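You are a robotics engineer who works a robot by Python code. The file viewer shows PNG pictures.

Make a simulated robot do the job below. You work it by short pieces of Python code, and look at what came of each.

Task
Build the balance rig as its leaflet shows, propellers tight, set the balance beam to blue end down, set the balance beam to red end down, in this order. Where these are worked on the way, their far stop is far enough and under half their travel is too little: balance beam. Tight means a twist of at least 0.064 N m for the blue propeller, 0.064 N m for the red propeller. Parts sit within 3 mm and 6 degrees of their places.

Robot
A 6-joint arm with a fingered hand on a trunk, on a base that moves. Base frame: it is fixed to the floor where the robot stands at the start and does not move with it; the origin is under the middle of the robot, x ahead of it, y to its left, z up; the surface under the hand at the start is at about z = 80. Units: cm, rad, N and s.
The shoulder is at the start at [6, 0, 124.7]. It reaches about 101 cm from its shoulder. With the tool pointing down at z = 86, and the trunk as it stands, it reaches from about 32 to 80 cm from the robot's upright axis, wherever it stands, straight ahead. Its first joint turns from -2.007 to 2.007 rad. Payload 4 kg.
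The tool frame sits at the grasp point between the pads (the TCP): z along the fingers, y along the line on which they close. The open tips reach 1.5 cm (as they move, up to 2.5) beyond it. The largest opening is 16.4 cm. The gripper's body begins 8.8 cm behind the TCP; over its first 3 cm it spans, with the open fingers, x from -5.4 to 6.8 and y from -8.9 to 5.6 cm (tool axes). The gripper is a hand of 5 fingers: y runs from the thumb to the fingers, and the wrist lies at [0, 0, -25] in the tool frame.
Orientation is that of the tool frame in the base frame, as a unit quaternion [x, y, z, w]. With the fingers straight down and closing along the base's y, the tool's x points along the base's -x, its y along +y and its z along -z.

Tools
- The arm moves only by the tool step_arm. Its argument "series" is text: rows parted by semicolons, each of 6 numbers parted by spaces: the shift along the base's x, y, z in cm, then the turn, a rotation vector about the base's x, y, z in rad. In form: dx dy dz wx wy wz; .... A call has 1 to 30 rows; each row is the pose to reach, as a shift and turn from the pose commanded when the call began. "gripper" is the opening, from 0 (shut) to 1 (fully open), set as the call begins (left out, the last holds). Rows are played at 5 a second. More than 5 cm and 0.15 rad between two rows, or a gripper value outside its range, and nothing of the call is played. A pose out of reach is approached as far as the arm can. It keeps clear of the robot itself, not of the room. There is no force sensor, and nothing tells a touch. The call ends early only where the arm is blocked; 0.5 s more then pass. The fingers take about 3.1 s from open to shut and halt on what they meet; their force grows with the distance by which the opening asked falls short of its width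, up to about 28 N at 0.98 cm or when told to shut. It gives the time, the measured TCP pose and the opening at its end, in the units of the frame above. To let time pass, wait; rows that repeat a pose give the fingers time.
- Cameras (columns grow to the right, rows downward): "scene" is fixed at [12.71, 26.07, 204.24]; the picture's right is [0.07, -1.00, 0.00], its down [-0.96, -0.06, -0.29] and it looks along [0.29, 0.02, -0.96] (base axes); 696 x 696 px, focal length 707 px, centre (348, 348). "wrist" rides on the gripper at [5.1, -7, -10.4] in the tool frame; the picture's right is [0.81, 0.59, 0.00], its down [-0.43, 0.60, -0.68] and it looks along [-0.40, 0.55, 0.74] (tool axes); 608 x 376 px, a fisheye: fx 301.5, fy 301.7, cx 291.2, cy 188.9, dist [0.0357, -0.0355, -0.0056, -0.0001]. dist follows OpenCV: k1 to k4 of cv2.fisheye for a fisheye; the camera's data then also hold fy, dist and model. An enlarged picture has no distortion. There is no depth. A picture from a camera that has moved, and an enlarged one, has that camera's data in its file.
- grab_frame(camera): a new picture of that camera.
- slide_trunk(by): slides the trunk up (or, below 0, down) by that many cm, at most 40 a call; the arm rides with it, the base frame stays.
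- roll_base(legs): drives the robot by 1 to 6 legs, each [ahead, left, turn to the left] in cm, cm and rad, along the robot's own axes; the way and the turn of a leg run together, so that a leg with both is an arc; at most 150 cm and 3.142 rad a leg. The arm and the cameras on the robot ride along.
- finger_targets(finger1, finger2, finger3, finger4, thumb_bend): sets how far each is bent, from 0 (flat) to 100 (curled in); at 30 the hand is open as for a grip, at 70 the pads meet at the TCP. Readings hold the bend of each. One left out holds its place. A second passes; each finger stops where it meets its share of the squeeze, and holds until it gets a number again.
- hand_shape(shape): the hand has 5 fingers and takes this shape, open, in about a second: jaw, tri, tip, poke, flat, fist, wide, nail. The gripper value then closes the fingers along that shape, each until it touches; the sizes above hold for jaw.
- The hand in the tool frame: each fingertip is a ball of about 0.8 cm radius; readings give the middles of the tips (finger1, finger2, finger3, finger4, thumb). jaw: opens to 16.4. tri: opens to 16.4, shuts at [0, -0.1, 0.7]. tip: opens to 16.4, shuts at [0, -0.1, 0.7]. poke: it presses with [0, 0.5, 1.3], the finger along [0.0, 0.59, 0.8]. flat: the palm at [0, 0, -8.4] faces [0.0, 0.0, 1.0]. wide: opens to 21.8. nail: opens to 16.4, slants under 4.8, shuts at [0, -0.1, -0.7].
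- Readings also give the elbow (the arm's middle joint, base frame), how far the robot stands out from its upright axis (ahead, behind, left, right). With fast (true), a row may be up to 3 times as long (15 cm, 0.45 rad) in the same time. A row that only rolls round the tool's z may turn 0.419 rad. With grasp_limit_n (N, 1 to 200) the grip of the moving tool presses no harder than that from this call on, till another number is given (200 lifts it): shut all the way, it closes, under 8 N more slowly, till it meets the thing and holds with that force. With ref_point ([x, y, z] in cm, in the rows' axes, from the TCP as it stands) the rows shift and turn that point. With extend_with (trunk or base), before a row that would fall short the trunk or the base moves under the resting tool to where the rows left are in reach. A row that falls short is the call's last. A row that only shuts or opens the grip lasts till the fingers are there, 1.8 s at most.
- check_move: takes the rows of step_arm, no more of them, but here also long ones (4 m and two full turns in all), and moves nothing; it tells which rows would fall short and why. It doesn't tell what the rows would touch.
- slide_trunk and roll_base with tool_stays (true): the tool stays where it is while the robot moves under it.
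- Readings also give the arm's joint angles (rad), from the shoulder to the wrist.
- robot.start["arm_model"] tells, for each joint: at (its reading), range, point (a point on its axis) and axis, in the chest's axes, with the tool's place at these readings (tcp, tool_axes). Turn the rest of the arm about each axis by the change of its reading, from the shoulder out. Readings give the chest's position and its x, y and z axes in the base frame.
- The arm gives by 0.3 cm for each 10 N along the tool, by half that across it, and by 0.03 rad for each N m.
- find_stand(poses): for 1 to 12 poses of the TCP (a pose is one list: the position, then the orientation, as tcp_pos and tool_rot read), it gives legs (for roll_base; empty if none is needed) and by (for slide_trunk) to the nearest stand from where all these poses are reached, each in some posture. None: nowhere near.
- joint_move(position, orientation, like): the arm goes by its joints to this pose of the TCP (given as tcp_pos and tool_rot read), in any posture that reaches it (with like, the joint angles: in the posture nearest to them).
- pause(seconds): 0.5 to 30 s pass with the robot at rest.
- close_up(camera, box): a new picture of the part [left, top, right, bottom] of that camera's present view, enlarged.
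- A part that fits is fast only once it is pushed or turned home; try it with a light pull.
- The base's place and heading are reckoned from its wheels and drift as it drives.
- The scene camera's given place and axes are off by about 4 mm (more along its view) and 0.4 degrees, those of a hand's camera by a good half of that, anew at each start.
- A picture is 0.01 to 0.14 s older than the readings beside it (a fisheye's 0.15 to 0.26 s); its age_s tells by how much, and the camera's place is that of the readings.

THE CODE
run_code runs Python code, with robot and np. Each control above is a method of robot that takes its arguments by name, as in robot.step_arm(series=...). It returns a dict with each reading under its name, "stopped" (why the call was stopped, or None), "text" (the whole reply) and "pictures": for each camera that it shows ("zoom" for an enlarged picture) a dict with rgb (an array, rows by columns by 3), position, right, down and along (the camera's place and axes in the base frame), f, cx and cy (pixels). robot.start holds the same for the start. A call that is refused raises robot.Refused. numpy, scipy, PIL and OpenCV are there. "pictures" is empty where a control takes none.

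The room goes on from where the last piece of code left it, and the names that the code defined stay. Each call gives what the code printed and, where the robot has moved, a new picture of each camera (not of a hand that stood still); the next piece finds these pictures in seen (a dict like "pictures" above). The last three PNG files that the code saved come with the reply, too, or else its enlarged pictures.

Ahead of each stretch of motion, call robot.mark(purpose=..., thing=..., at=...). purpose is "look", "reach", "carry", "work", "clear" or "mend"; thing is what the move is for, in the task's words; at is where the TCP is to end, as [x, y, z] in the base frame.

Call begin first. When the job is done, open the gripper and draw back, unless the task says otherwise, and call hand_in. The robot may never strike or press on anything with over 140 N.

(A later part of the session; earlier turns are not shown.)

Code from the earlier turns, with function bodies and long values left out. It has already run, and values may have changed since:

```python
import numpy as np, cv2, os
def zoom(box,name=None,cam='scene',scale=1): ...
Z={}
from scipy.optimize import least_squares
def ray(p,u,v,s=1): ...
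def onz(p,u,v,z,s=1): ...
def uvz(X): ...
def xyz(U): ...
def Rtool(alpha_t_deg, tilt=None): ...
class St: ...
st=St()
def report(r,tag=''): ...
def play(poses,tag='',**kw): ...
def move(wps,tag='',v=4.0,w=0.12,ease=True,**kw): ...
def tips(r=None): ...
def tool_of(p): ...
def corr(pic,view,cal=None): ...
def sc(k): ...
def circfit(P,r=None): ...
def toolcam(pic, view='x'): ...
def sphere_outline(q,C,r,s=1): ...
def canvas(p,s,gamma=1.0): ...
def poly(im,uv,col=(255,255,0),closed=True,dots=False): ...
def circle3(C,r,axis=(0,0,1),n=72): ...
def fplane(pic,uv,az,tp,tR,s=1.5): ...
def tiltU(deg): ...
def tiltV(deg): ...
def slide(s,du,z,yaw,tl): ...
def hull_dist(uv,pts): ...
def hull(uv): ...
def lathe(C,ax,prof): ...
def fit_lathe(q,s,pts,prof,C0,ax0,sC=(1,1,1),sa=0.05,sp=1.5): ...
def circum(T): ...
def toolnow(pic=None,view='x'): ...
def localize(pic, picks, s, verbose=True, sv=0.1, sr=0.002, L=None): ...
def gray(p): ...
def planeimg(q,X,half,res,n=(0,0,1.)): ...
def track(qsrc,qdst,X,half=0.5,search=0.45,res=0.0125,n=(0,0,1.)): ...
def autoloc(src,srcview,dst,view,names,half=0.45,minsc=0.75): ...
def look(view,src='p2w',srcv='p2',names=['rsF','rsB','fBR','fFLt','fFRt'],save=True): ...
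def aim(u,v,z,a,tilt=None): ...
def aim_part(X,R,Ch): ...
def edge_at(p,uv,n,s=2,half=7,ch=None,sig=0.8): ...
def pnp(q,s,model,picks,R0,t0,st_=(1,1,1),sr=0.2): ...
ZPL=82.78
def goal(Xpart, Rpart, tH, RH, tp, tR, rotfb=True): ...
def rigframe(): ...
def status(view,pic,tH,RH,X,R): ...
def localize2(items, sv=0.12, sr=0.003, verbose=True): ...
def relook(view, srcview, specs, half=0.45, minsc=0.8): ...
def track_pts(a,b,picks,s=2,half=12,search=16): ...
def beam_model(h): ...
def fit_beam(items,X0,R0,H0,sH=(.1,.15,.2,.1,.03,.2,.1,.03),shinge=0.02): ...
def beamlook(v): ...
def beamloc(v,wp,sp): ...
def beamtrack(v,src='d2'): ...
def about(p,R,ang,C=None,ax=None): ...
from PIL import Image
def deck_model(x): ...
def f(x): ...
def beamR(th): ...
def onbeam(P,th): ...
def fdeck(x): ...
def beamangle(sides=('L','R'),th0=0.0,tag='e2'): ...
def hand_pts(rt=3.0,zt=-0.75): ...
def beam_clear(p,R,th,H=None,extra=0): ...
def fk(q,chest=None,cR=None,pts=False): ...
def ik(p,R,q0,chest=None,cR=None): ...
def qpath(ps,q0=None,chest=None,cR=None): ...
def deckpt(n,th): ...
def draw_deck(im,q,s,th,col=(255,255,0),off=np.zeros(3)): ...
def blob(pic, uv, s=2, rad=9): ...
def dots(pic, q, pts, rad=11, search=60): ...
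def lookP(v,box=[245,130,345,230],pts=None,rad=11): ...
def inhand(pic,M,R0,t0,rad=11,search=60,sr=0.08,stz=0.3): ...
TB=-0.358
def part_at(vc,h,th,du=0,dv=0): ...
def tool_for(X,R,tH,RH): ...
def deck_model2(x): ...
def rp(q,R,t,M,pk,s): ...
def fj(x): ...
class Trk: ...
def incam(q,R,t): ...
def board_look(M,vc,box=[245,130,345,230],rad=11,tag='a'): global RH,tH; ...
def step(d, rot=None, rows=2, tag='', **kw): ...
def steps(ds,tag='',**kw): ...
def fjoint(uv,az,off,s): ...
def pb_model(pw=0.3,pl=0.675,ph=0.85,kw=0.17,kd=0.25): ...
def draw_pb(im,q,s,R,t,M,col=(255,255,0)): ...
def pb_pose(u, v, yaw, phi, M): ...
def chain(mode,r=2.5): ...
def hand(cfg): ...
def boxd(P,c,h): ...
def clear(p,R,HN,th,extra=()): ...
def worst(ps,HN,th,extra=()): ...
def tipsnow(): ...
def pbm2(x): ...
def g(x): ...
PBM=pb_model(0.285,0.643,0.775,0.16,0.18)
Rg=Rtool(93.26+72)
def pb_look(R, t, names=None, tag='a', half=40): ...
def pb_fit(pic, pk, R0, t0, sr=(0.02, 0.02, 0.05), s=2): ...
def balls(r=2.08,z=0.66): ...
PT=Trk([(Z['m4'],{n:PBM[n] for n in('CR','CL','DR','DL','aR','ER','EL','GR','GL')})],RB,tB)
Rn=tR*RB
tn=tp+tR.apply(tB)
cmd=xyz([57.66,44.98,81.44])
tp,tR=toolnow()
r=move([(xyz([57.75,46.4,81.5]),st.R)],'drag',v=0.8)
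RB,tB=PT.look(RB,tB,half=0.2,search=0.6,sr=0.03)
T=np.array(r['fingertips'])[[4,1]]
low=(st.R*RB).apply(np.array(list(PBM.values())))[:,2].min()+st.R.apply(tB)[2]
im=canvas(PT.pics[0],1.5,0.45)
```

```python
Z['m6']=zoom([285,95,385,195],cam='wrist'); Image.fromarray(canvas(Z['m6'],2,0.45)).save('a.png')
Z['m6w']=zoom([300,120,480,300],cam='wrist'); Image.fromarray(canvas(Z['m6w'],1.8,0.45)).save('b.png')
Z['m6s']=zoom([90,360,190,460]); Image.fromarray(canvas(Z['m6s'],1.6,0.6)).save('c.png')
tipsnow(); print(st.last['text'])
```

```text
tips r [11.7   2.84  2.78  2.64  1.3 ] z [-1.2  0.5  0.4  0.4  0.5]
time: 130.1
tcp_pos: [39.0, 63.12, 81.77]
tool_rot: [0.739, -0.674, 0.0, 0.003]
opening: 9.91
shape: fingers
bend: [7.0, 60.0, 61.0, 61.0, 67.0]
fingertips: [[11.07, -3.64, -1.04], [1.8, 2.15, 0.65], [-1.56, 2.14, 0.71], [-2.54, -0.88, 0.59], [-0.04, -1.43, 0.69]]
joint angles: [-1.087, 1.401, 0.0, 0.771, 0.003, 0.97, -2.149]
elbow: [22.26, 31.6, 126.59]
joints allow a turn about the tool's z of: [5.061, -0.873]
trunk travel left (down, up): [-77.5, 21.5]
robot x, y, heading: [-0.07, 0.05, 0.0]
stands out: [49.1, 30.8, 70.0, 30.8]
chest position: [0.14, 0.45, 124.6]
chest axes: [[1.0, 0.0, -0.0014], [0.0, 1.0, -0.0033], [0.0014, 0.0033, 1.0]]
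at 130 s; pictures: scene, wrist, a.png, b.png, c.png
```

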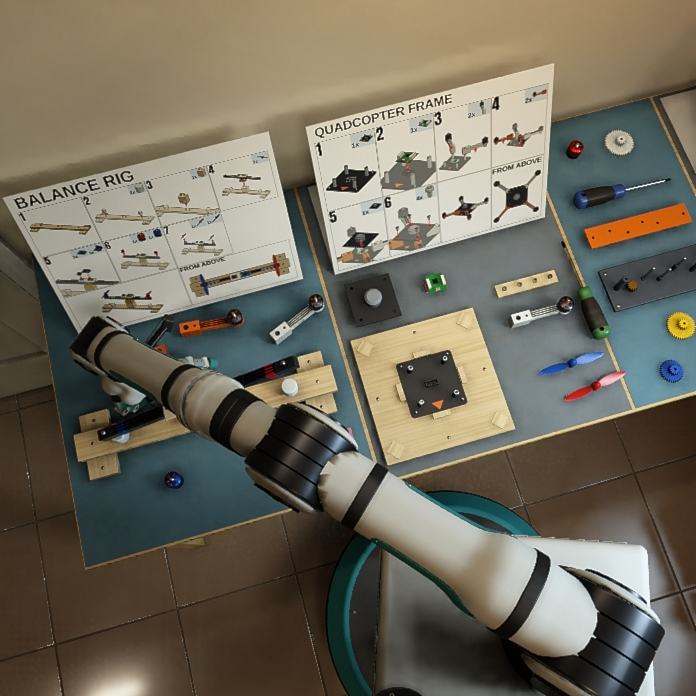

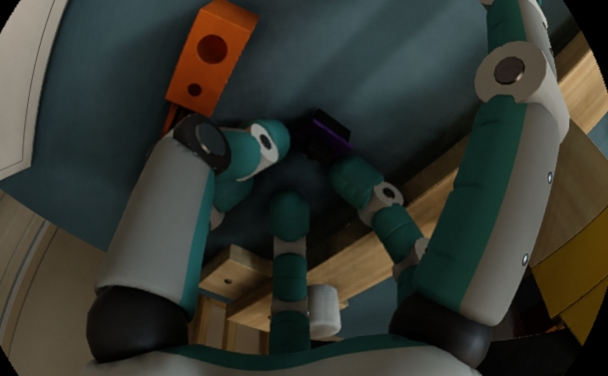

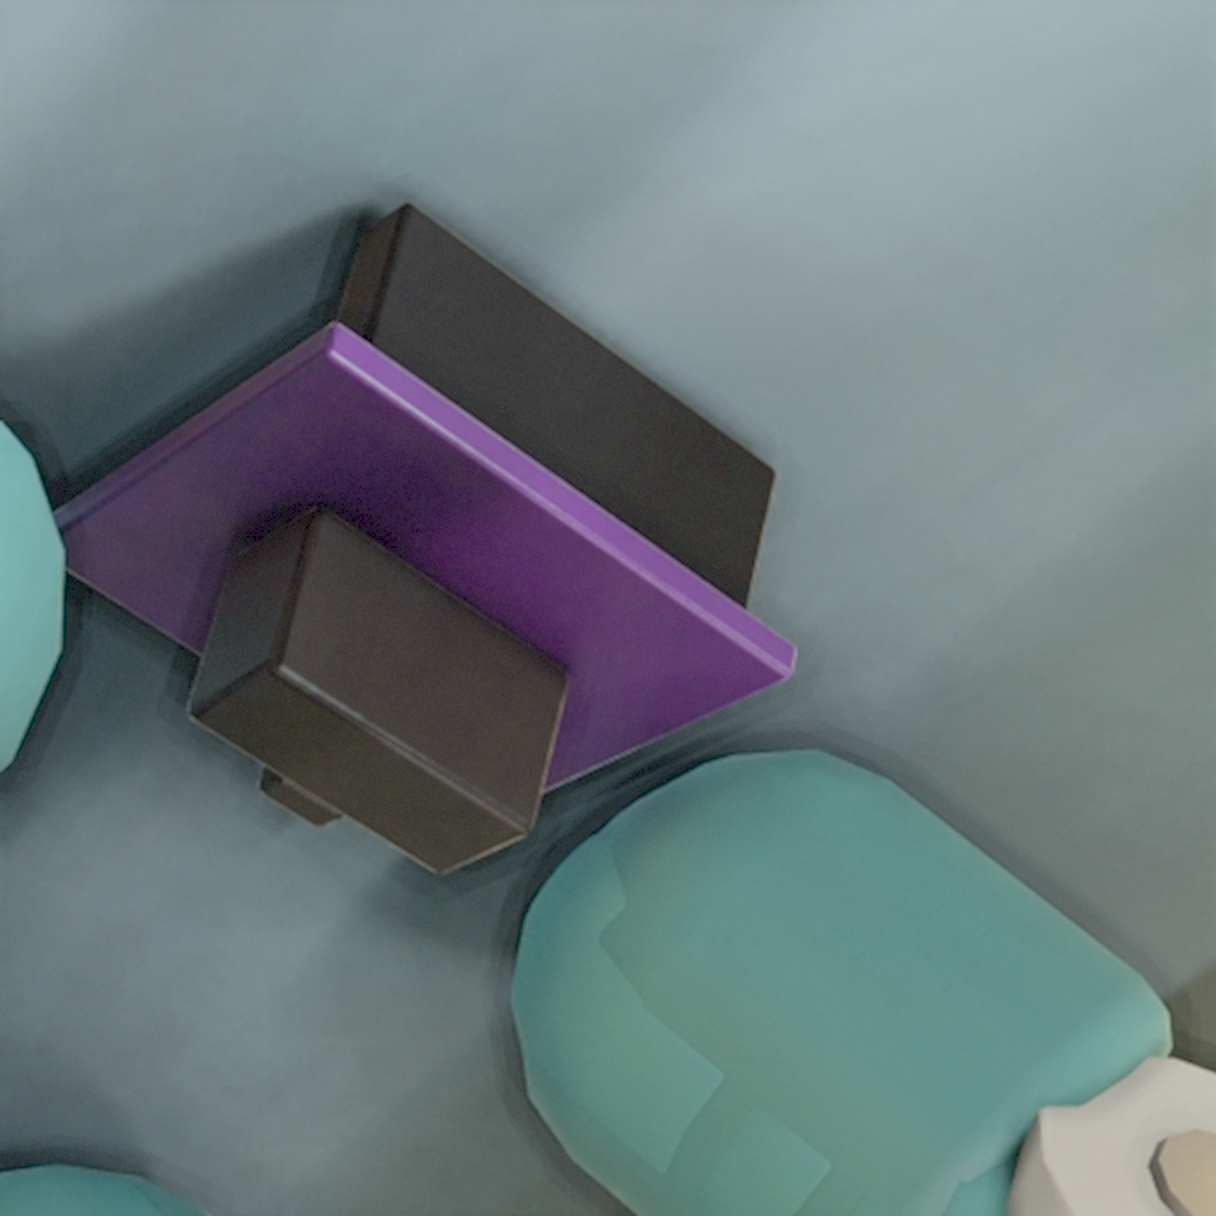

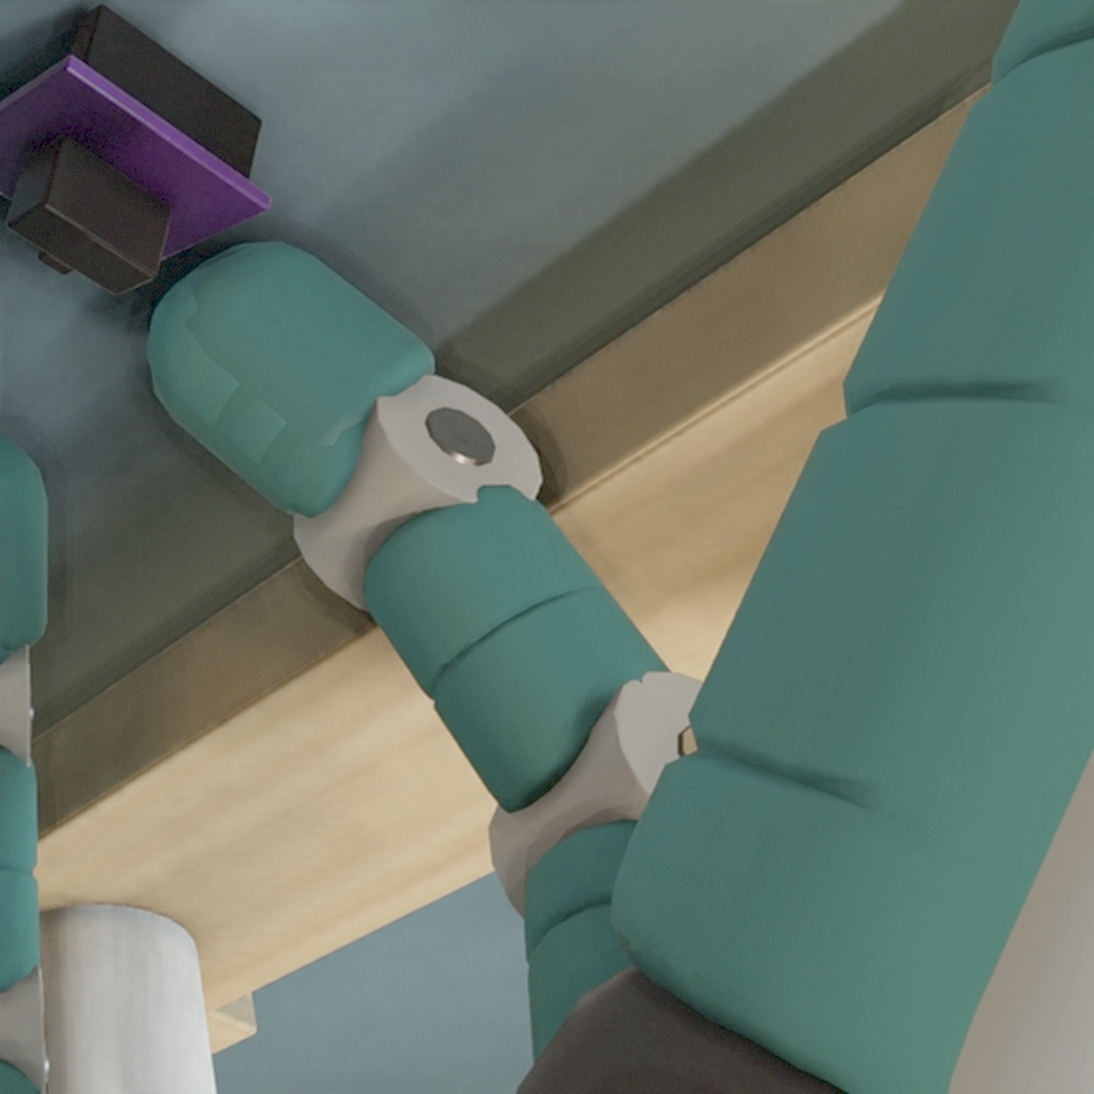

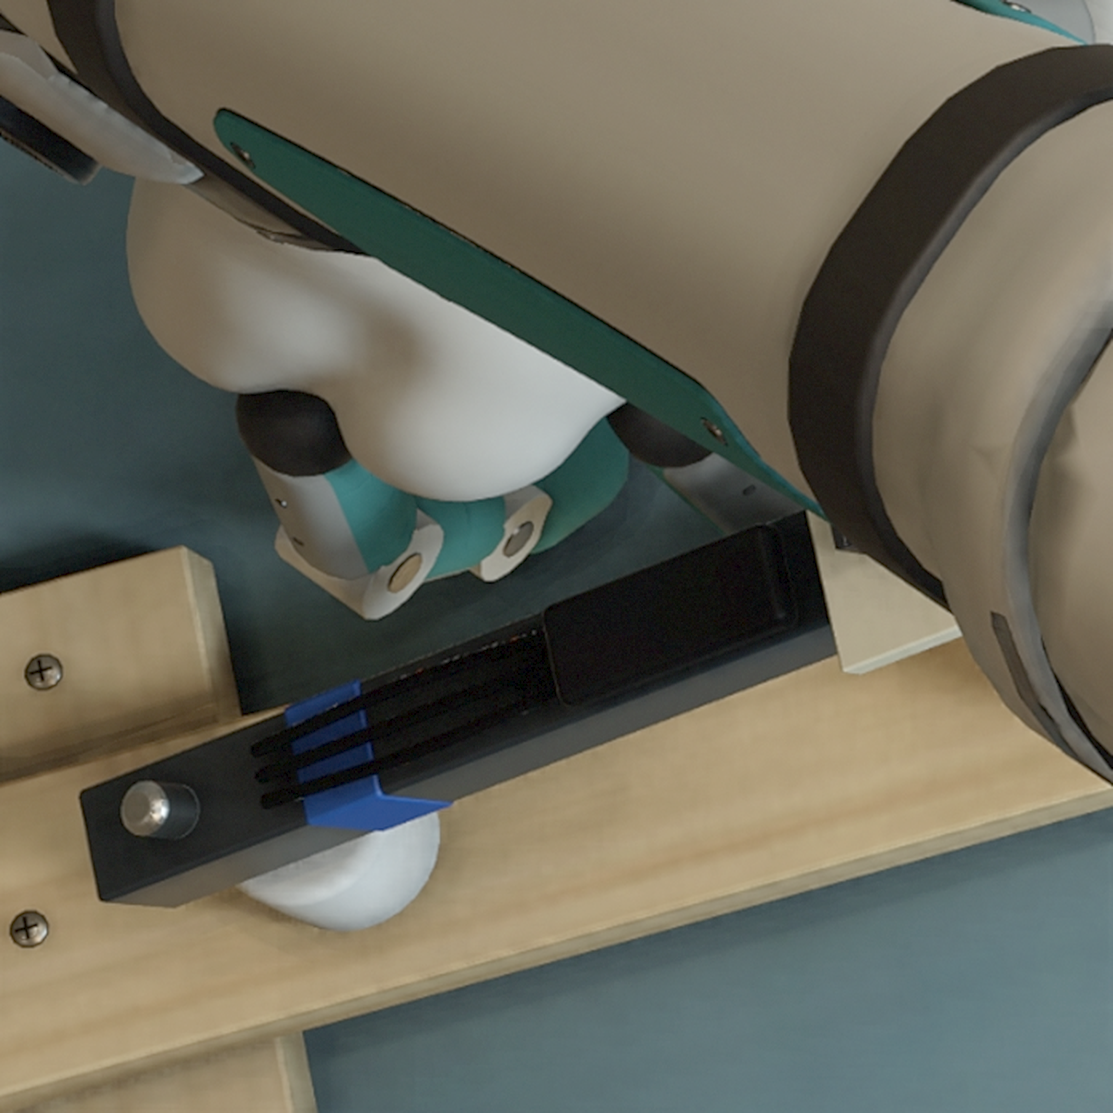

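```python
def fjoint2(pic,uv,az,off,s):
    e=np.array([np.cos(az),np.sin(az),0]); n=np.array([-np.sin(az),np.cos(az),0])
    o,d=ray(toolcam(pic),*uv,s); sg=np.sign(o@n); t=(sg*off-o@n)/(d@n); X=o+t*d; return np.array([X@e,X[2]]).round(2)
print('f2 distal',fjoint2(Z['m6w'],(460,435),np.radians(54),0.8,1.8),'mid',fjoint2(Z['m6w'],(705,742),np.radians(54),0.95,1.8))
print('thumb61',fjoint((175,113),np.radians(270),0.95,1),fjoint((245,119),np.radians(270),0.8,1))
print('thumb67',fjoint((205,137),np.radians(270),0.95,1),fjoint((266,142),np.radians(270),0.8,1))
qw=corr(Z['m6w'],'none'); print('plank edge',uvz(onz(qw,560,510,ZPL,1.8)),uvz(onz(qw,40,838,ZPL,1.8)))
tp,tR=tool_of(Z['m6'])
pk6={'CR':(407,203),'CL':(776,472),'DR':(336,321),'dR':(331,357),'DL':(798,648),'dL':(792,676),'ER':(277,668),'EL':(530,832),'GR':(189,713),'GL':(441,874),'FR':(261,789),'FL':(322,826),'eR':(319,504),'eL':(568,671)}
RB,tB=pb_fit(Z['m6'],pk6,tR.inv()*Rn,tR.inv().apply(tn-tp),sr=(0.02,0.02,0.1))
Rn=tR*RB; tn=tp+tR.apply(tB); ax=uvz(Rn.apply([0,1,0.])); print(uvz(tn),np.degrees(np.arctan2(ax[1],ax[0])),ax, uvz(tp-st.p))
low=(tR*RB).apply(np.array(list(PBM.values())))[:,2].min()+tR.apply(tB)[2]; print('TCP over table',-low)
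```

```text
f2 distal [ 4.62 -0.52] mid [ 5.76 -3.71]
thumb61 [ 6.06 -4.12] [ 3.79 -1.13]
thumb67 [ 5.03 -3.97] [ 2.6  -1.17]
plank edge [52.673 43.779 82.78 ] [52.663 50.927 82.78 ]
fit shift [0.093 0.335 0.034] rot [ 0.002 -0.007  0.01 ] res 5.8 sd [0.012 0.025 0.038 0.005 0.007 0.007]
[57.298 44.7   80.538] -177.37471630488636 [-0.999 -0.046  0.004] [ 0.001 -0.002  0.318]
TCP over table 1.72073482651337
at 130 s; pictures: none, as the robot has not moved
```

```python
r=robot.finger_targets(finger2=61.5,thumb_bend=62.5); report(r,'reopen'); tips()
r=move([(xyz([58.0,45.7,81.5]),Rg),(xyz([58.1,45.02,81.42]),Rg)],'back',v=0.8); tips()
tp,tR=toolnow()
PT6=Trk([(Z['m6'],{n:PBM[n] for n in('CR','CL','DR','DL','ER','EL','GR','GL')})],RB,tB)
RB,tB=PT6.look(tR.inv()*Rn,tR.inv().apply(tn+xyz([0.25,0,0])-tp),half=0.2,search=0.6,sr=0.03)
print('ball centres in board frame',RB.inv().apply(balls(2.0)-tB))
low=(st.R*RB).apply(np.array(list(PBM.values())))[:,2].min()+st.R.apply(tB)[2]; print('TCP over table',-low)
im=canvas(PT6.pics[0],1.5,0.45); draw_pb(im,toolcam(PT6.pics[0]),1.5,RB,tB,PBM); Image.fromarray(im).save('a.png')
```

```text
reopen t 131.4 stopped None uvz [57.717 46.502 81.76 ] err(uvz) [-0.033  0.102  0.26 ] rot err [-0.002  0.004  0.001] open 9.77
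tips [[11.07, -3.64, -1.04], [1.9, 1.79, 0.49], [-1.56, 2.14, 0.71], [-2.54, -0.88, 0.59], [0.04, -2.35, 0.7]] r [11.653  2.61   2.648  2.688  2.35 ] bend [7.0, 62.0, 61.0, 61.0, 62.0] q [-1.091, 1.4, 0.0, 0.775, 0.003, 0.969, -2.142]
back t 132.7 stopped None uvz [58.099 45.071 81.55 ] err(uvz) [-0.001  0.051  0.13 ] rot err [-0.002  0.004  0.001] open 9.77
tips [[11.07, -3.64, -1.04], [1.9, 2.08, 0.62], [-1.56, 2.14, 0.71], [-2.54, -0.88, 0.59], [0.04, -2.35, 0.7]] r [11.653  2.817  2.648  2.688  2.35 ] bend [7.0, 60.0, 61.0, 61.0, 62.0] q [-1.072, 1.374, 0.0, 0.833, 0.002, 0.935, -2.157]
trk {'CR': 0.8, 'CL': 0.1, 'DR': 2.8, 'ER': 2.0, 'GR': 0.5} shift [-0.046  0.035  0.052] rot [ 0.045  0.013 -0.057]
ball centres in board frame [[ 0.457 -2.429 -0.207]
 [ 0.282  1.368 -0.361]]
TCP over table 1.5525501769952093
at 133 s; pictures: scene, wrist, a.png
```

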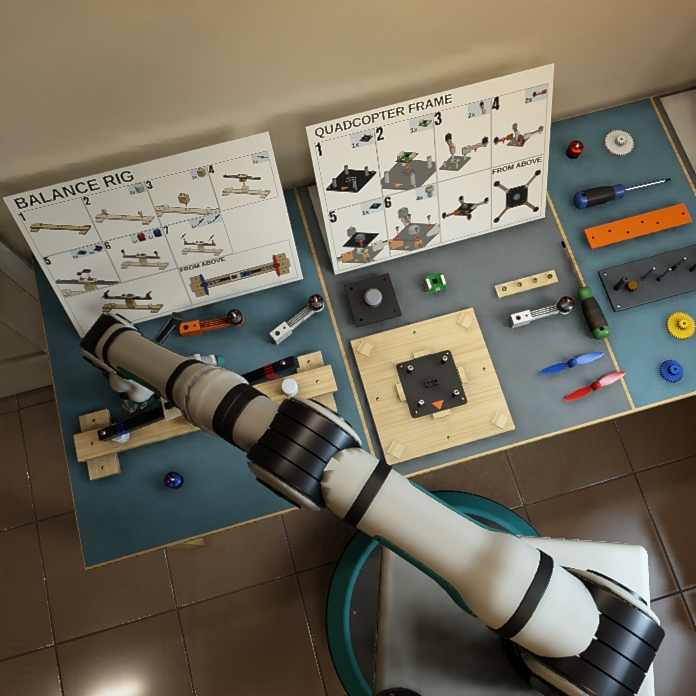

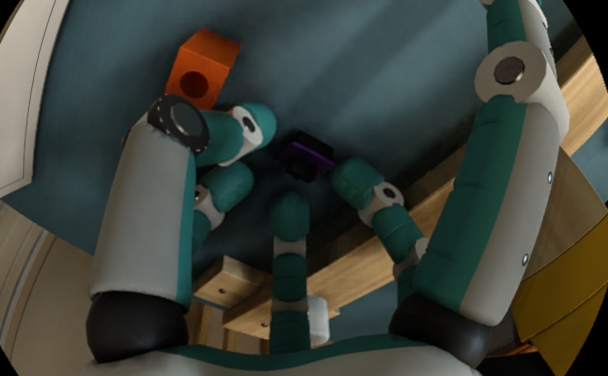

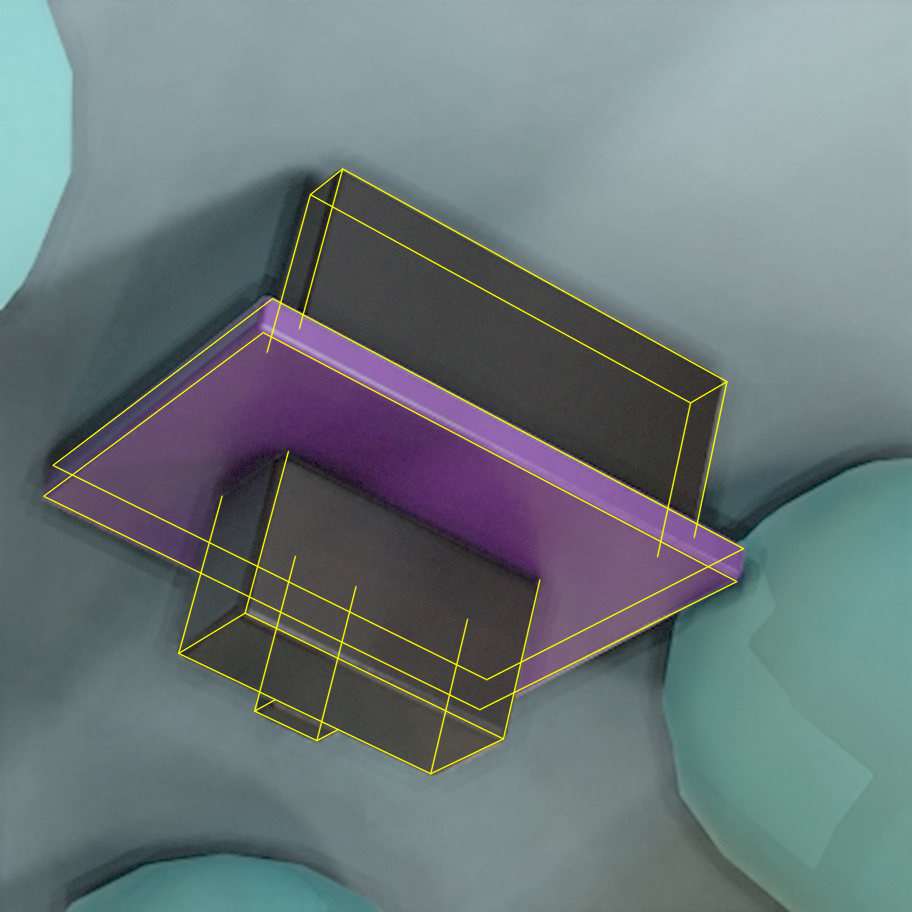

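```python
r=robot.finger_targets(finger2=66.8,thumb_bend=66.8); report(r,'pinch'); tips()
Z['m7']=zoom([255,110,345,200],cam='wrist'); Image.fromarray(canvas(Z['m7'],2,0.45)).save('a.png')
```

```text
pinch t 134.2 stopped None uvz [58.11  45.014 81.79 ] err(uvz) [ 0.01  -0.006  0.37 ] rot err [-0.002  0.004  0.001] open 9.84
tips [[11.07, -3.64, -1.04], [1.33, 1.67, 0.89], [-1.56, 2.14, 0.71], [-2.54, -0.88, 0.59], [0.0, -1.63, 0.54]] r [11.653  2.135  2.648  2.688  1.63 ] bend [7.0, 62.0, 61.0, 61.0, 65.0] q [-1.072, 1.372, 0.0, 0.833, 0.003, 0.939, -2.159]
at 134 s; pictures: scene, wrist, a.png
```

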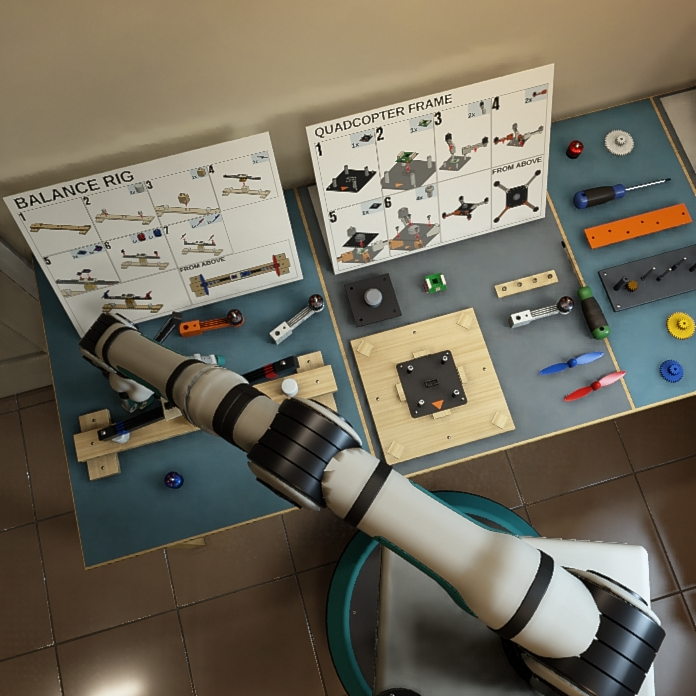

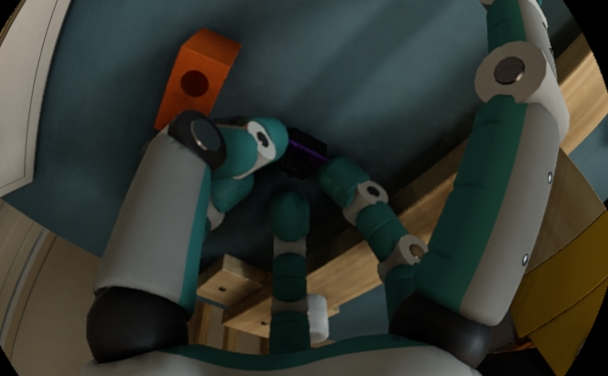

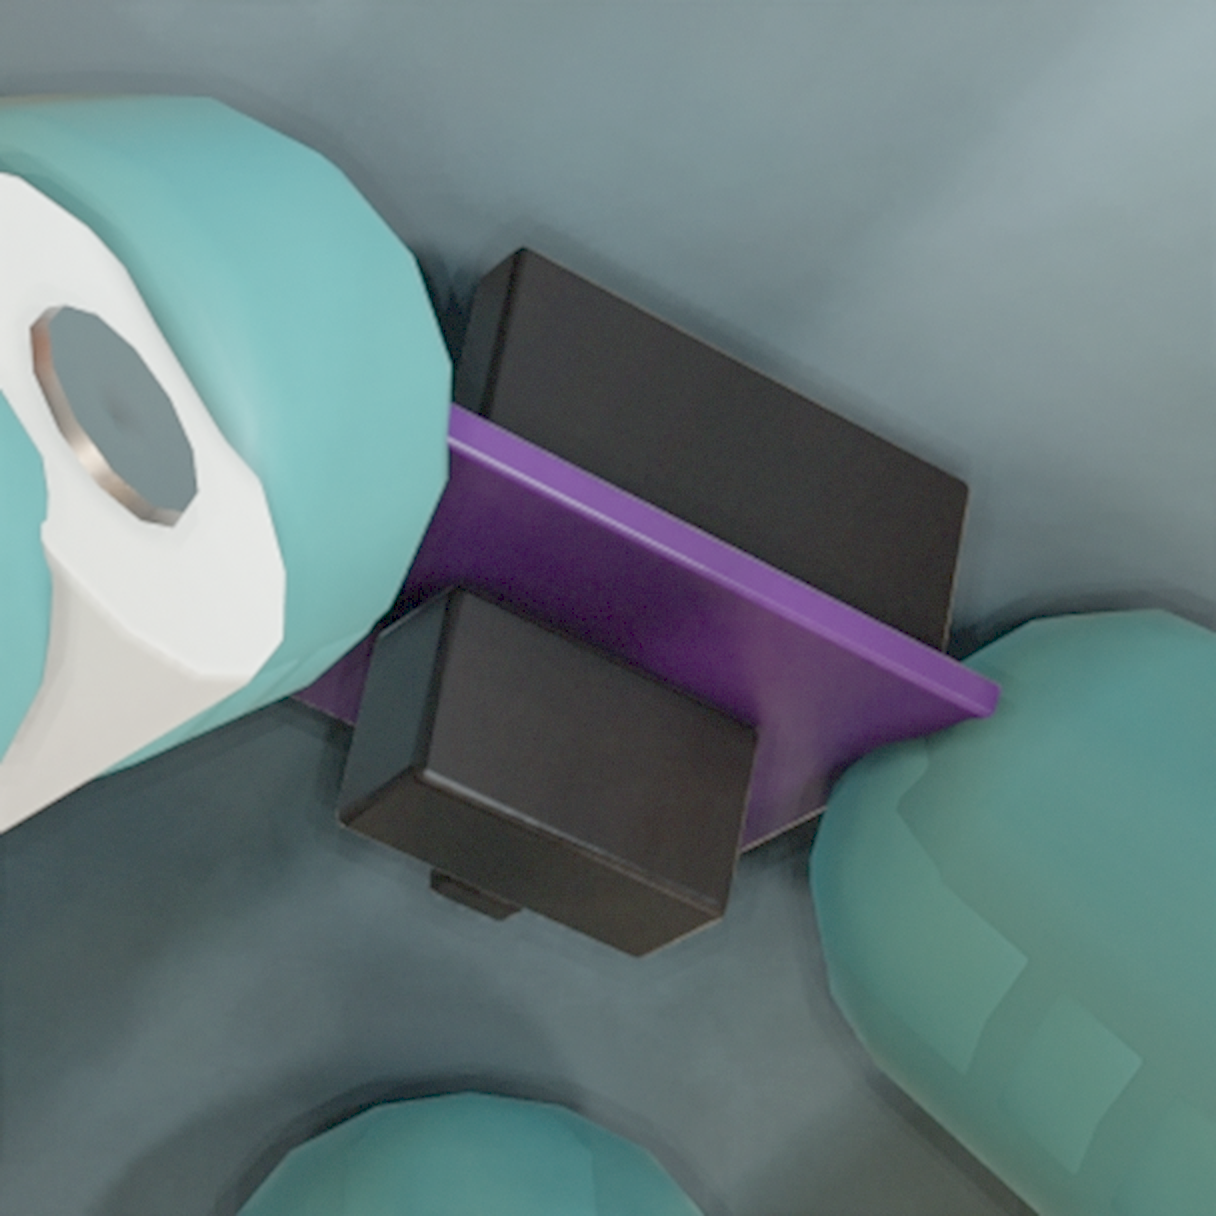

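```python
pk7={'CR':(524,246),'CL':(970,485),'DL':(1002,684),'dL':(992,716),'ER':(420,771),'EL':(724,914),'GR':(338,821),'GL':(638,957),'FR':(430,888),'FL':(503,921),'eR':(457,587),'eL':(758,730)}
RB,tB=pb_fit(Z['m7'],pk7,RB,tB,sr=(0.05,0.05,0.1))
T=np.array(st.last['fingertips'])[[4,1]]; print('ball centres in board frame',RB.inv().apply(T-tB))
PT7=Trk([(Z['m7'],{n:PBM[n] for n in('CR','CL','DL','ER','EL','GR','GL','FL')})],RB,tB)
r=move([(st.p+xyz([0.05,0.1,1.2]),st.R),(st.p+xyz([0.2,0.8,3.4]),st.R)],'lift',v=1.2); tips()
RB,tB=PT7.look(RB,tB,half=0.2,search=0.5,sr=0.05)
T=np.array(r['fingertips'])[[4,1]]; print('ball centres in board frame',RB.inv().apply(T-tB))
im=canvas(PT7.pics[0],1.5,0.45); draw_pb(im,toolcam(PT7.pics[0]),1.5,RB,tB,PBM); Image.fromarray(im).save('a.png')
```

```text
fit shift [-0.207 -0.235  0.143] rot [ 0.036 -0.023  0.027] res 6.9 sd [0.013 0.021 0.029 0.006 0.008 0.008]
ball centres in board frame [[ 0.497 -1.824 -0.41 ]
 [ 0.493  1.748 -0.257]]
lift t 135.5 stopped None uvz [58.414 45.925 84.99 ] err(uvz) [0.114 0.105 0.17 ] rot err [-0.002  0.004  0.001] open 9.89
tips [[11.07, -3.64, -1.04], [1.06, 1.04, 0.82], [-1.56, 2.14, 0.71], [-2.54, -0.88, 0.59], [-0.02, -1.61, 0.69]] r [11.653  1.485  2.648  2.688  1.61 ] bend [7.0, 66.0, 61.0, 61.0, 66.0] q [-1.079, 1.323, 0.0, 0.84, 0.002, 0.979, -2.15]
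trk {'CL': 0.0} shift [ 0.045 -0.166  0.196] rot [ 0.003 -0.001 -0.002]
ball centres in board frame [[ 0.367 -1.638 -0.479]
 [ 0.433  1.226 -0.496]]
at 136 s; pictures: scene, wrist, a.png
```

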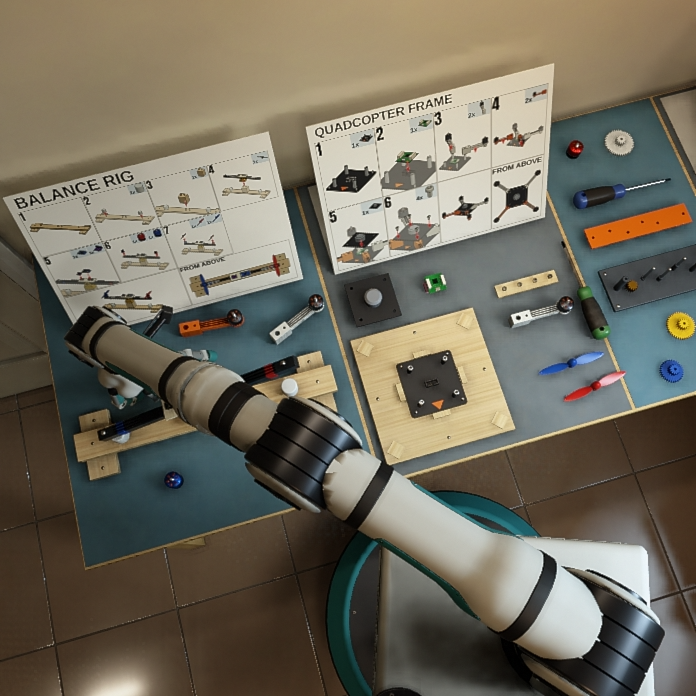

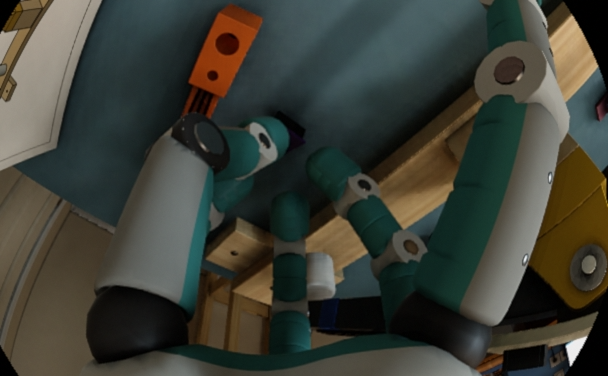

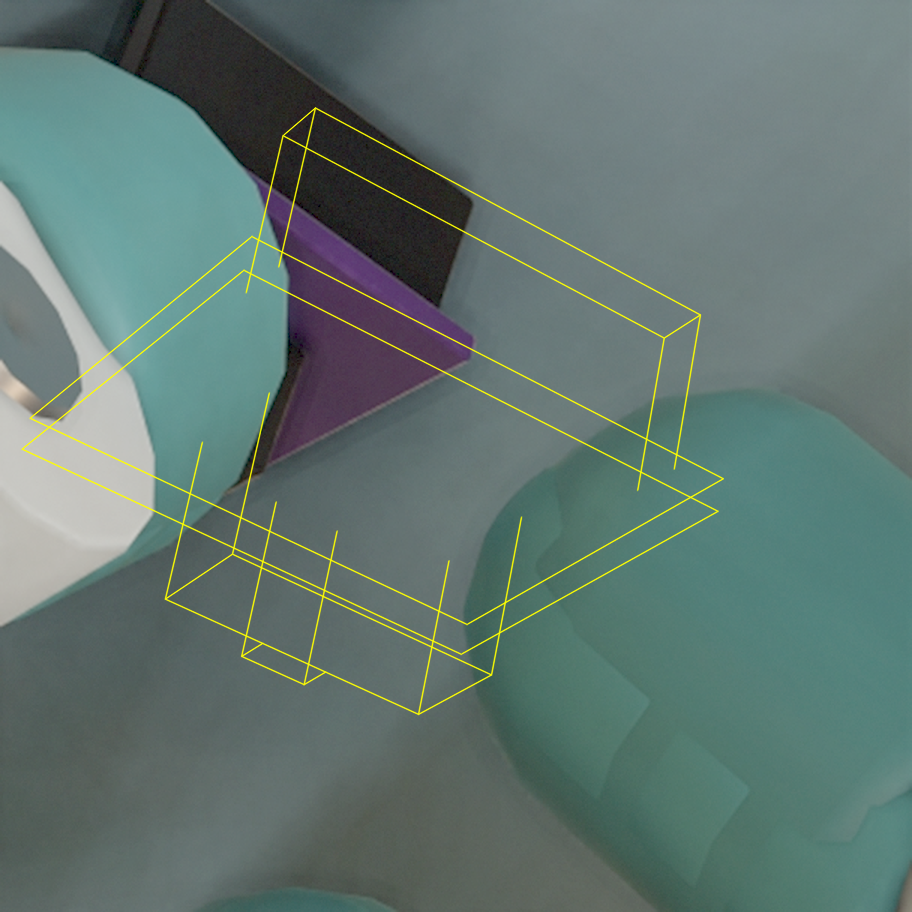

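```python
r=robot.finger_targets(finger2=62.5,thumb_bend=62.5); report(r,'reopen'); tips()
Z['m8']=zoom([245,85,325,165],cam='wrist'); Image.fromarray(canvas(Z['m8'],2,0.45)).save('a.png')
Z['m8w']=zoom([160,0,360,200],cam='wrist'); Image.fromarray(canvas(Z['m8w'],1.8,0.5)).save('b.png')
```

```text
reopen t 136.4 stopped None uvz [58.427 45.931 84.97 ] err(uvz) [0.127 0.111 0.15 ] rot err [-0.002  0.004  0.001] open 9.78
tips [[11.07, -3.64, -1.04], [1.28, 1.83, 0.72], [-1.56, 2.14, 0.71], [-2.54, -0.88, 0.59], [0.02, -2.36, 0.73]] r [11.653  2.233  2.648  2.688  2.36 ] bend [7.0, 63.0, 61.0, 61.0, 62.0] q [-1.079, 1.323, 0.0, 0.84, 0.002, 0.979, -2.152]
at 136 s; pictures: scene, wrist, a.png, b.png
```

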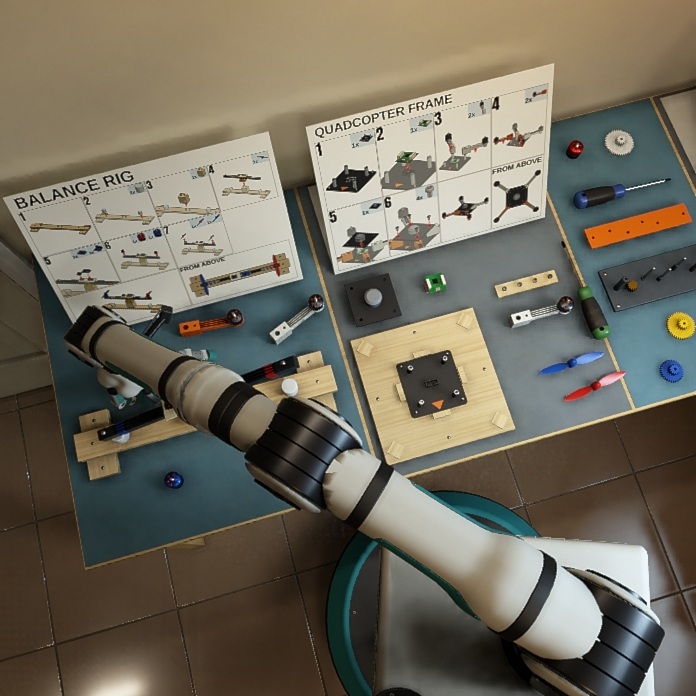

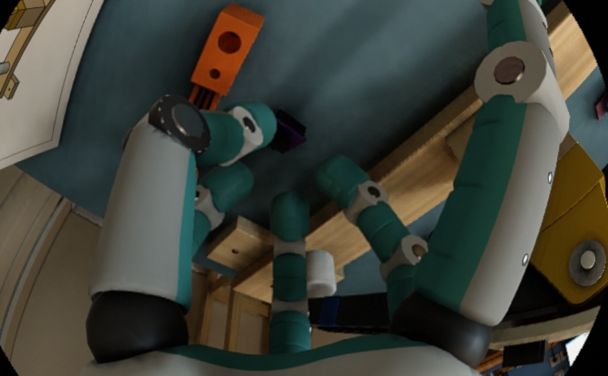

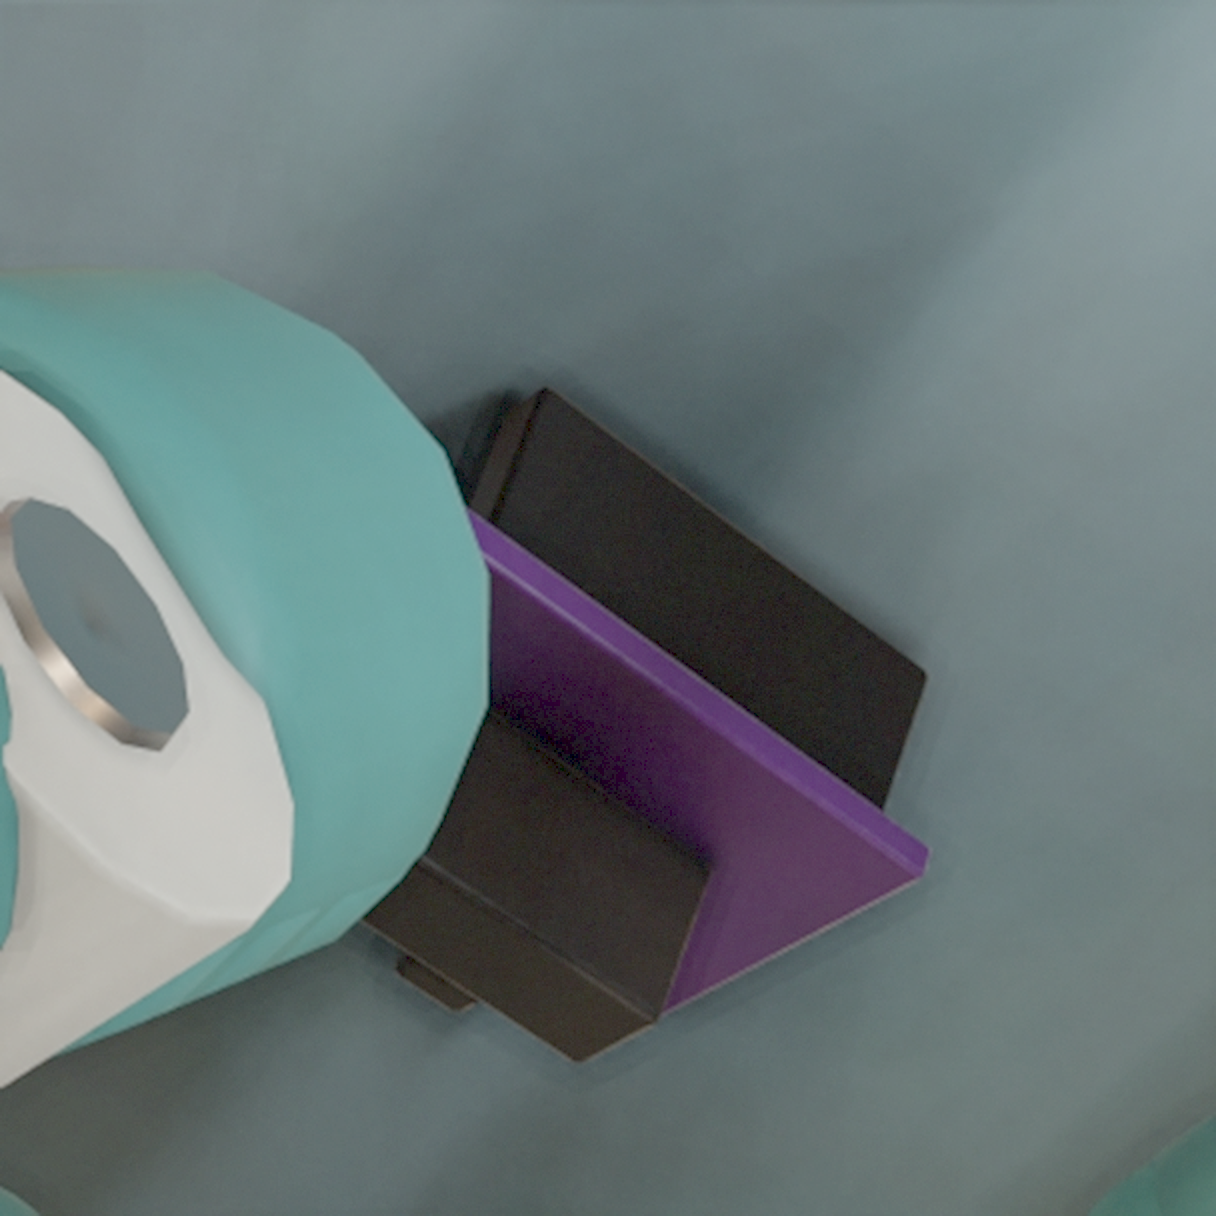

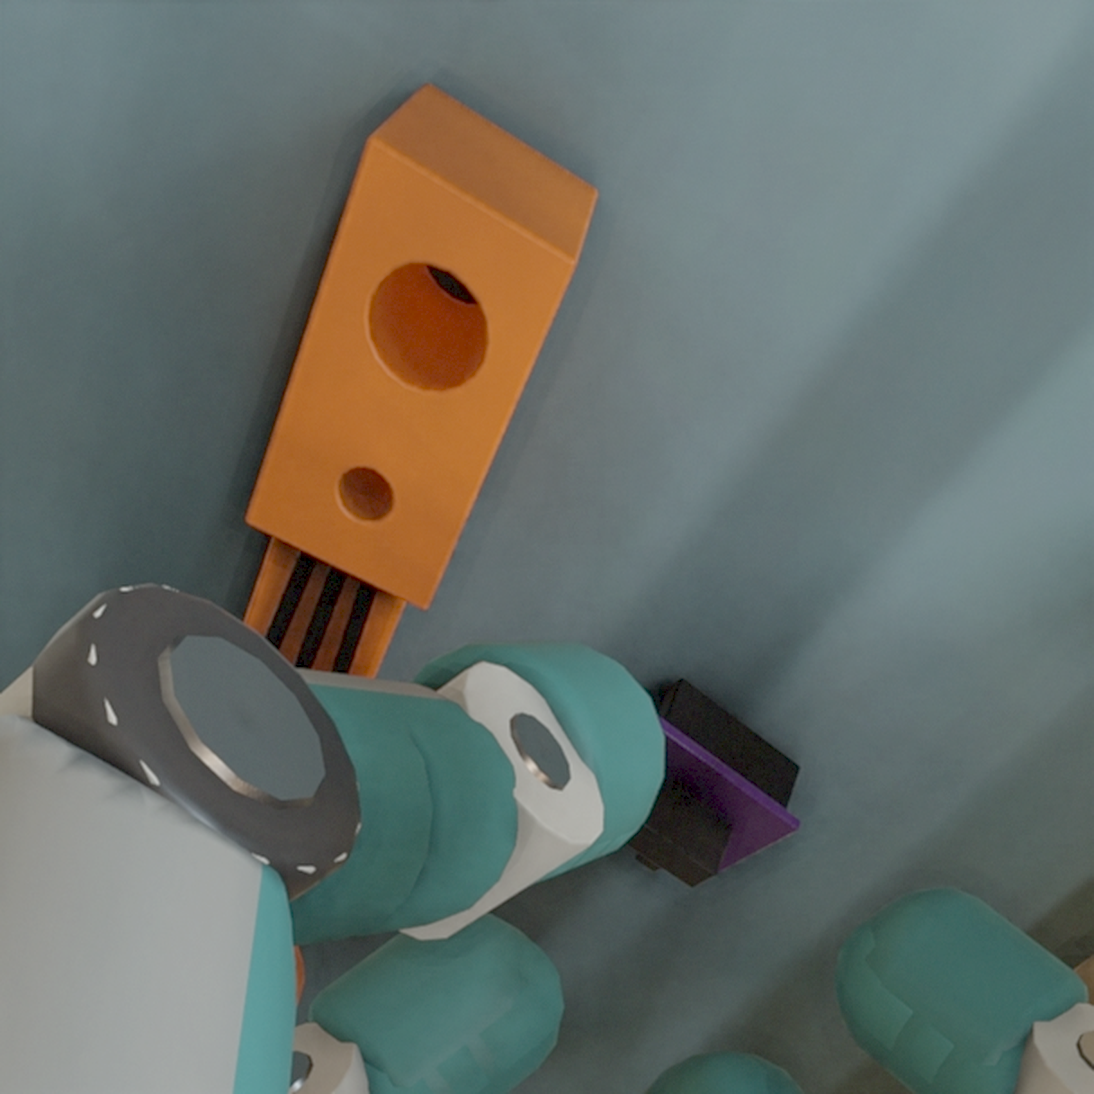

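```python
def pb_table_fit(pic,pk,x0,s=2,sphi=0.01,view='none'):
    q=corr(pic,view)
    def g(x):
        R,t=pb_pose(*x[:4],PBM); return np.r_[rp(q,R,t+[0,0,x[4]],PBM,pk,s)/2,(x[3]-x0[3])/sphi,(x[4]-0.02)/0.08]
    r=least_squares(g,np.r_[x0,0.02],loss='soft_l1'); x=r.x; R,t=pb_pose(*x[:4],PBM); t=t+[0,0,x[4]]
    print('board',x.round(3),np.degrees(x[2:4]),'res',np.abs(r.fun[:-2]*2).max().round(1)); return R,t
pk8={'CR':(545,388),'CL':(928,675),'DL':(930,850),'dL':(922,876),'EL':(657,1020),'GL':(579,1063),'FR':(397,969),'FL':(462,1011),'eL':(711,868)}
Rn,tn=pb_table_fit(Z['m8'],pk8,[58.5,45.8,1.63,2.68])
qw=corr(Z['m8w'],'none'); OB=[uvz(onz(qw,*x,82.7,1.8)) for x in((428,609),(574,262),(371,137),(246,519))]; print(OB,uvz(onz(qw,376,675,82.6,1.8)))
def chain(mode,r=2.5,th=False):
    if mode=='flat': return [(4.5,-8.9,1.15),(8.3,-5.4,1.1),(10.8,-3.1,0.9),(11.8,-1.1,0.85)]
    if mode=='nail': return [(4.5,-8.9,1.15),(5.2+0.53*r,-3.5-0.28*r,1.1),(r+2.2,-1.3,0.9),(r,-0.8,0.85)]
    if th: return [(4.5,-8.9,1.15),(min(3.9+0.83*r,5.4+0.25*r),-4.05,1.1),(r+1.2,-1.15,0.9),(r,0.65,0.85)]
    return [(4.5,-8.9,1.15),(4.6+0.42*r,-3.75,1.1),(r+1.85,-0.55,0.9),(r,0.68,0.85)]
HP=hand({'f1':('flat',),'f2':('pad',2.25),'f3':('pad',2.65),'f4':('pad',2.65),'th':('pad',2.35,True)})
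PP=np.array([0.03,0,-0.93]); Pw=Rn.apply(PP)+tn; print(uvz(Pw))
ax=uvz(Rn.apply([0,1,0.])); al=np.degrees(np.arctan2(ax[1],ax[0]))%360-18; print(al)
Rg=Rtool(al); PT_=np.array([0.44,-0.14,0.68]); pg=Pw-Rg.apply(PT_); print(uvz(pg))
print(clear(pg,Rg,HP,TB))
H,nm=HP; U=uvz(Rg.apply(H[:,:3])+pg)
for k in('th','f4'):
    i=[j for j in range(len(nm)) if nm[j]==k]; print(k,np.c_[U[i],H[i,3]][7:].round(2))
```

```text
board [58.293 46.703  1.563  2.679 -0.067] [ 89.542 153.522] res 4.6
[array([62.465, 45.459, 82.7  ]), array([63.093, 42.057, 82.7  ]), array([64.832, 42.354, 82.7  ]), array([64.245, 45.769, 82.7  ])] [62.498 46.465 82.6  ]
[58.296 47.091 81.256]
161.541899179159
[58.303 47.552 81.936]
{'beam': (1.1, 'f2'), 'deck': (2.1, 'lobe'), 'sock': (3.7, 'lobe'), 'pegs': (3.4, 'f3'), 'post': (3.6, 'lobe'), 'plank': (0.4, 'f2'), 'feet': (2.7, 'f3'), 'stops': (2.1, 'f3')}
th [[62.76 46.06 84.54  1.  ]
 [62.22 46.25 83.81  0.95]
 [61.67 46.43 83.09  0.9 ]
 [61.67 46.43 83.09  0.9 ]
 [61.39 46.52 82.64  0.89]
 [61.1  46.62 82.19  0.88]
 [60.82 46.71 81.74  0.86]
 [60.53 46.81 81.29  0.85]]
f4 [[61.34 51.66 84.09  1.  ]
 [61.16 51.42 83.29  0.95]
 [60.98 51.17 82.49  0.9 ]
 [60.98 51.17 82.49  0.9 ]
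 [60.7  50.8  82.18  0.89]
 [60.43 50.43 81.87  0.88]
 [60.15 50.06 81.56  0.86]
 [59.88 49.68 81.26  0.85]]
at 136 s; pictures: none, as the robot has not moved
```

```python
r=robot.finger_targets(finger2=63.5,finger3=64,finger4=64,thumb_bend=63.5); report(r,'tuck'); tips()
cmd=pg+xyz([0.0,0.0,0.0])-xyz([0.02,0.02,0.13])
r=move([(cmd+[0,0,1.2],Rg),(cmd,Rg)],'down plug',v=1.3,grasp_limit_n=7); tips()
tp,tR=toolnow()
RB,tB=PT.look(tR.inv()*Rn,tR.inv().apply(tn-tp),half=0.2,search=0.6,sr=0.01)
print('ball centres in board frame',RB.inv().apply(balls(1.48,0.68)-tB))
low=(st.R*RB).apply(np.array(list(PBM.values())))[:,2].min()+st.R.apply(tB)[2]; print('TCP over table',-low)
im=canvas(PT.pics[0],1.5,0.45); draw_pb(im,toolcam(PT.pics[0]),1.5,RB,tB,PBM); Image.fromarray(im).save('a.png')
```

```text
tuck t 137.3 stopped None uvz [58.427 45.931 84.97 ] err(uvz) [0.127 0.111 0.15 ] rot err [-0.002  0.004  0.001] open 9.77
tips [[11.07, -3.64, -1.04], [1.31, 1.83, 0.57], [-1.19, 1.57, 0.71], [-1.96, -0.58, 0.65], [0.01, -2.2, 0.69]] r [11.653  2.251  1.97   2.044  2.2  ] bend [7.0, 63.0, 64.0, 64.0, 63.0] q [-1.079, 1.323, 0.0, 0.84, 0.002, 0.979, -2.152]
down plug t 138.7 stopped None uvz [58.235 47.507 81.91 ] err(uvz) [-0.048 -0.026  0.104] rot err [ 0.002  0.001 -0.001] open 9.77
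tips [[11.07, -3.64, -1.04], [1.31, 1.83, 0.57], [-1.19, 1.57, 0.71], [-1.96, -0.58, 0.65], [0.01, -2.2, 0.69]] r [11.653  2.251  1.97   2.044  2.2  ] bend [7.0, 63.0, 64.0, 64.0, 63.0] q [-1.096, 1.449, 0.0, 0.677, 0.002, 1.016, -2.065]
trk {'CR': 1.2, 'CL': 0.5, 'DR': 0.2, 'DL': 128.7, 'EL': 75.6, 'GR': 0.8, 'GL': 0.6} shift [-0.082 -0.015 -0.076] rot [-0.001 -0.001  0.004]
ball centres in board frame [[-0.084 -1.313 -0.781]
 [-0.07   1.502 -0.791]]
TCP over table 1.7908959440849508
at 139 s; pictures: scene, wrist, a.png
```

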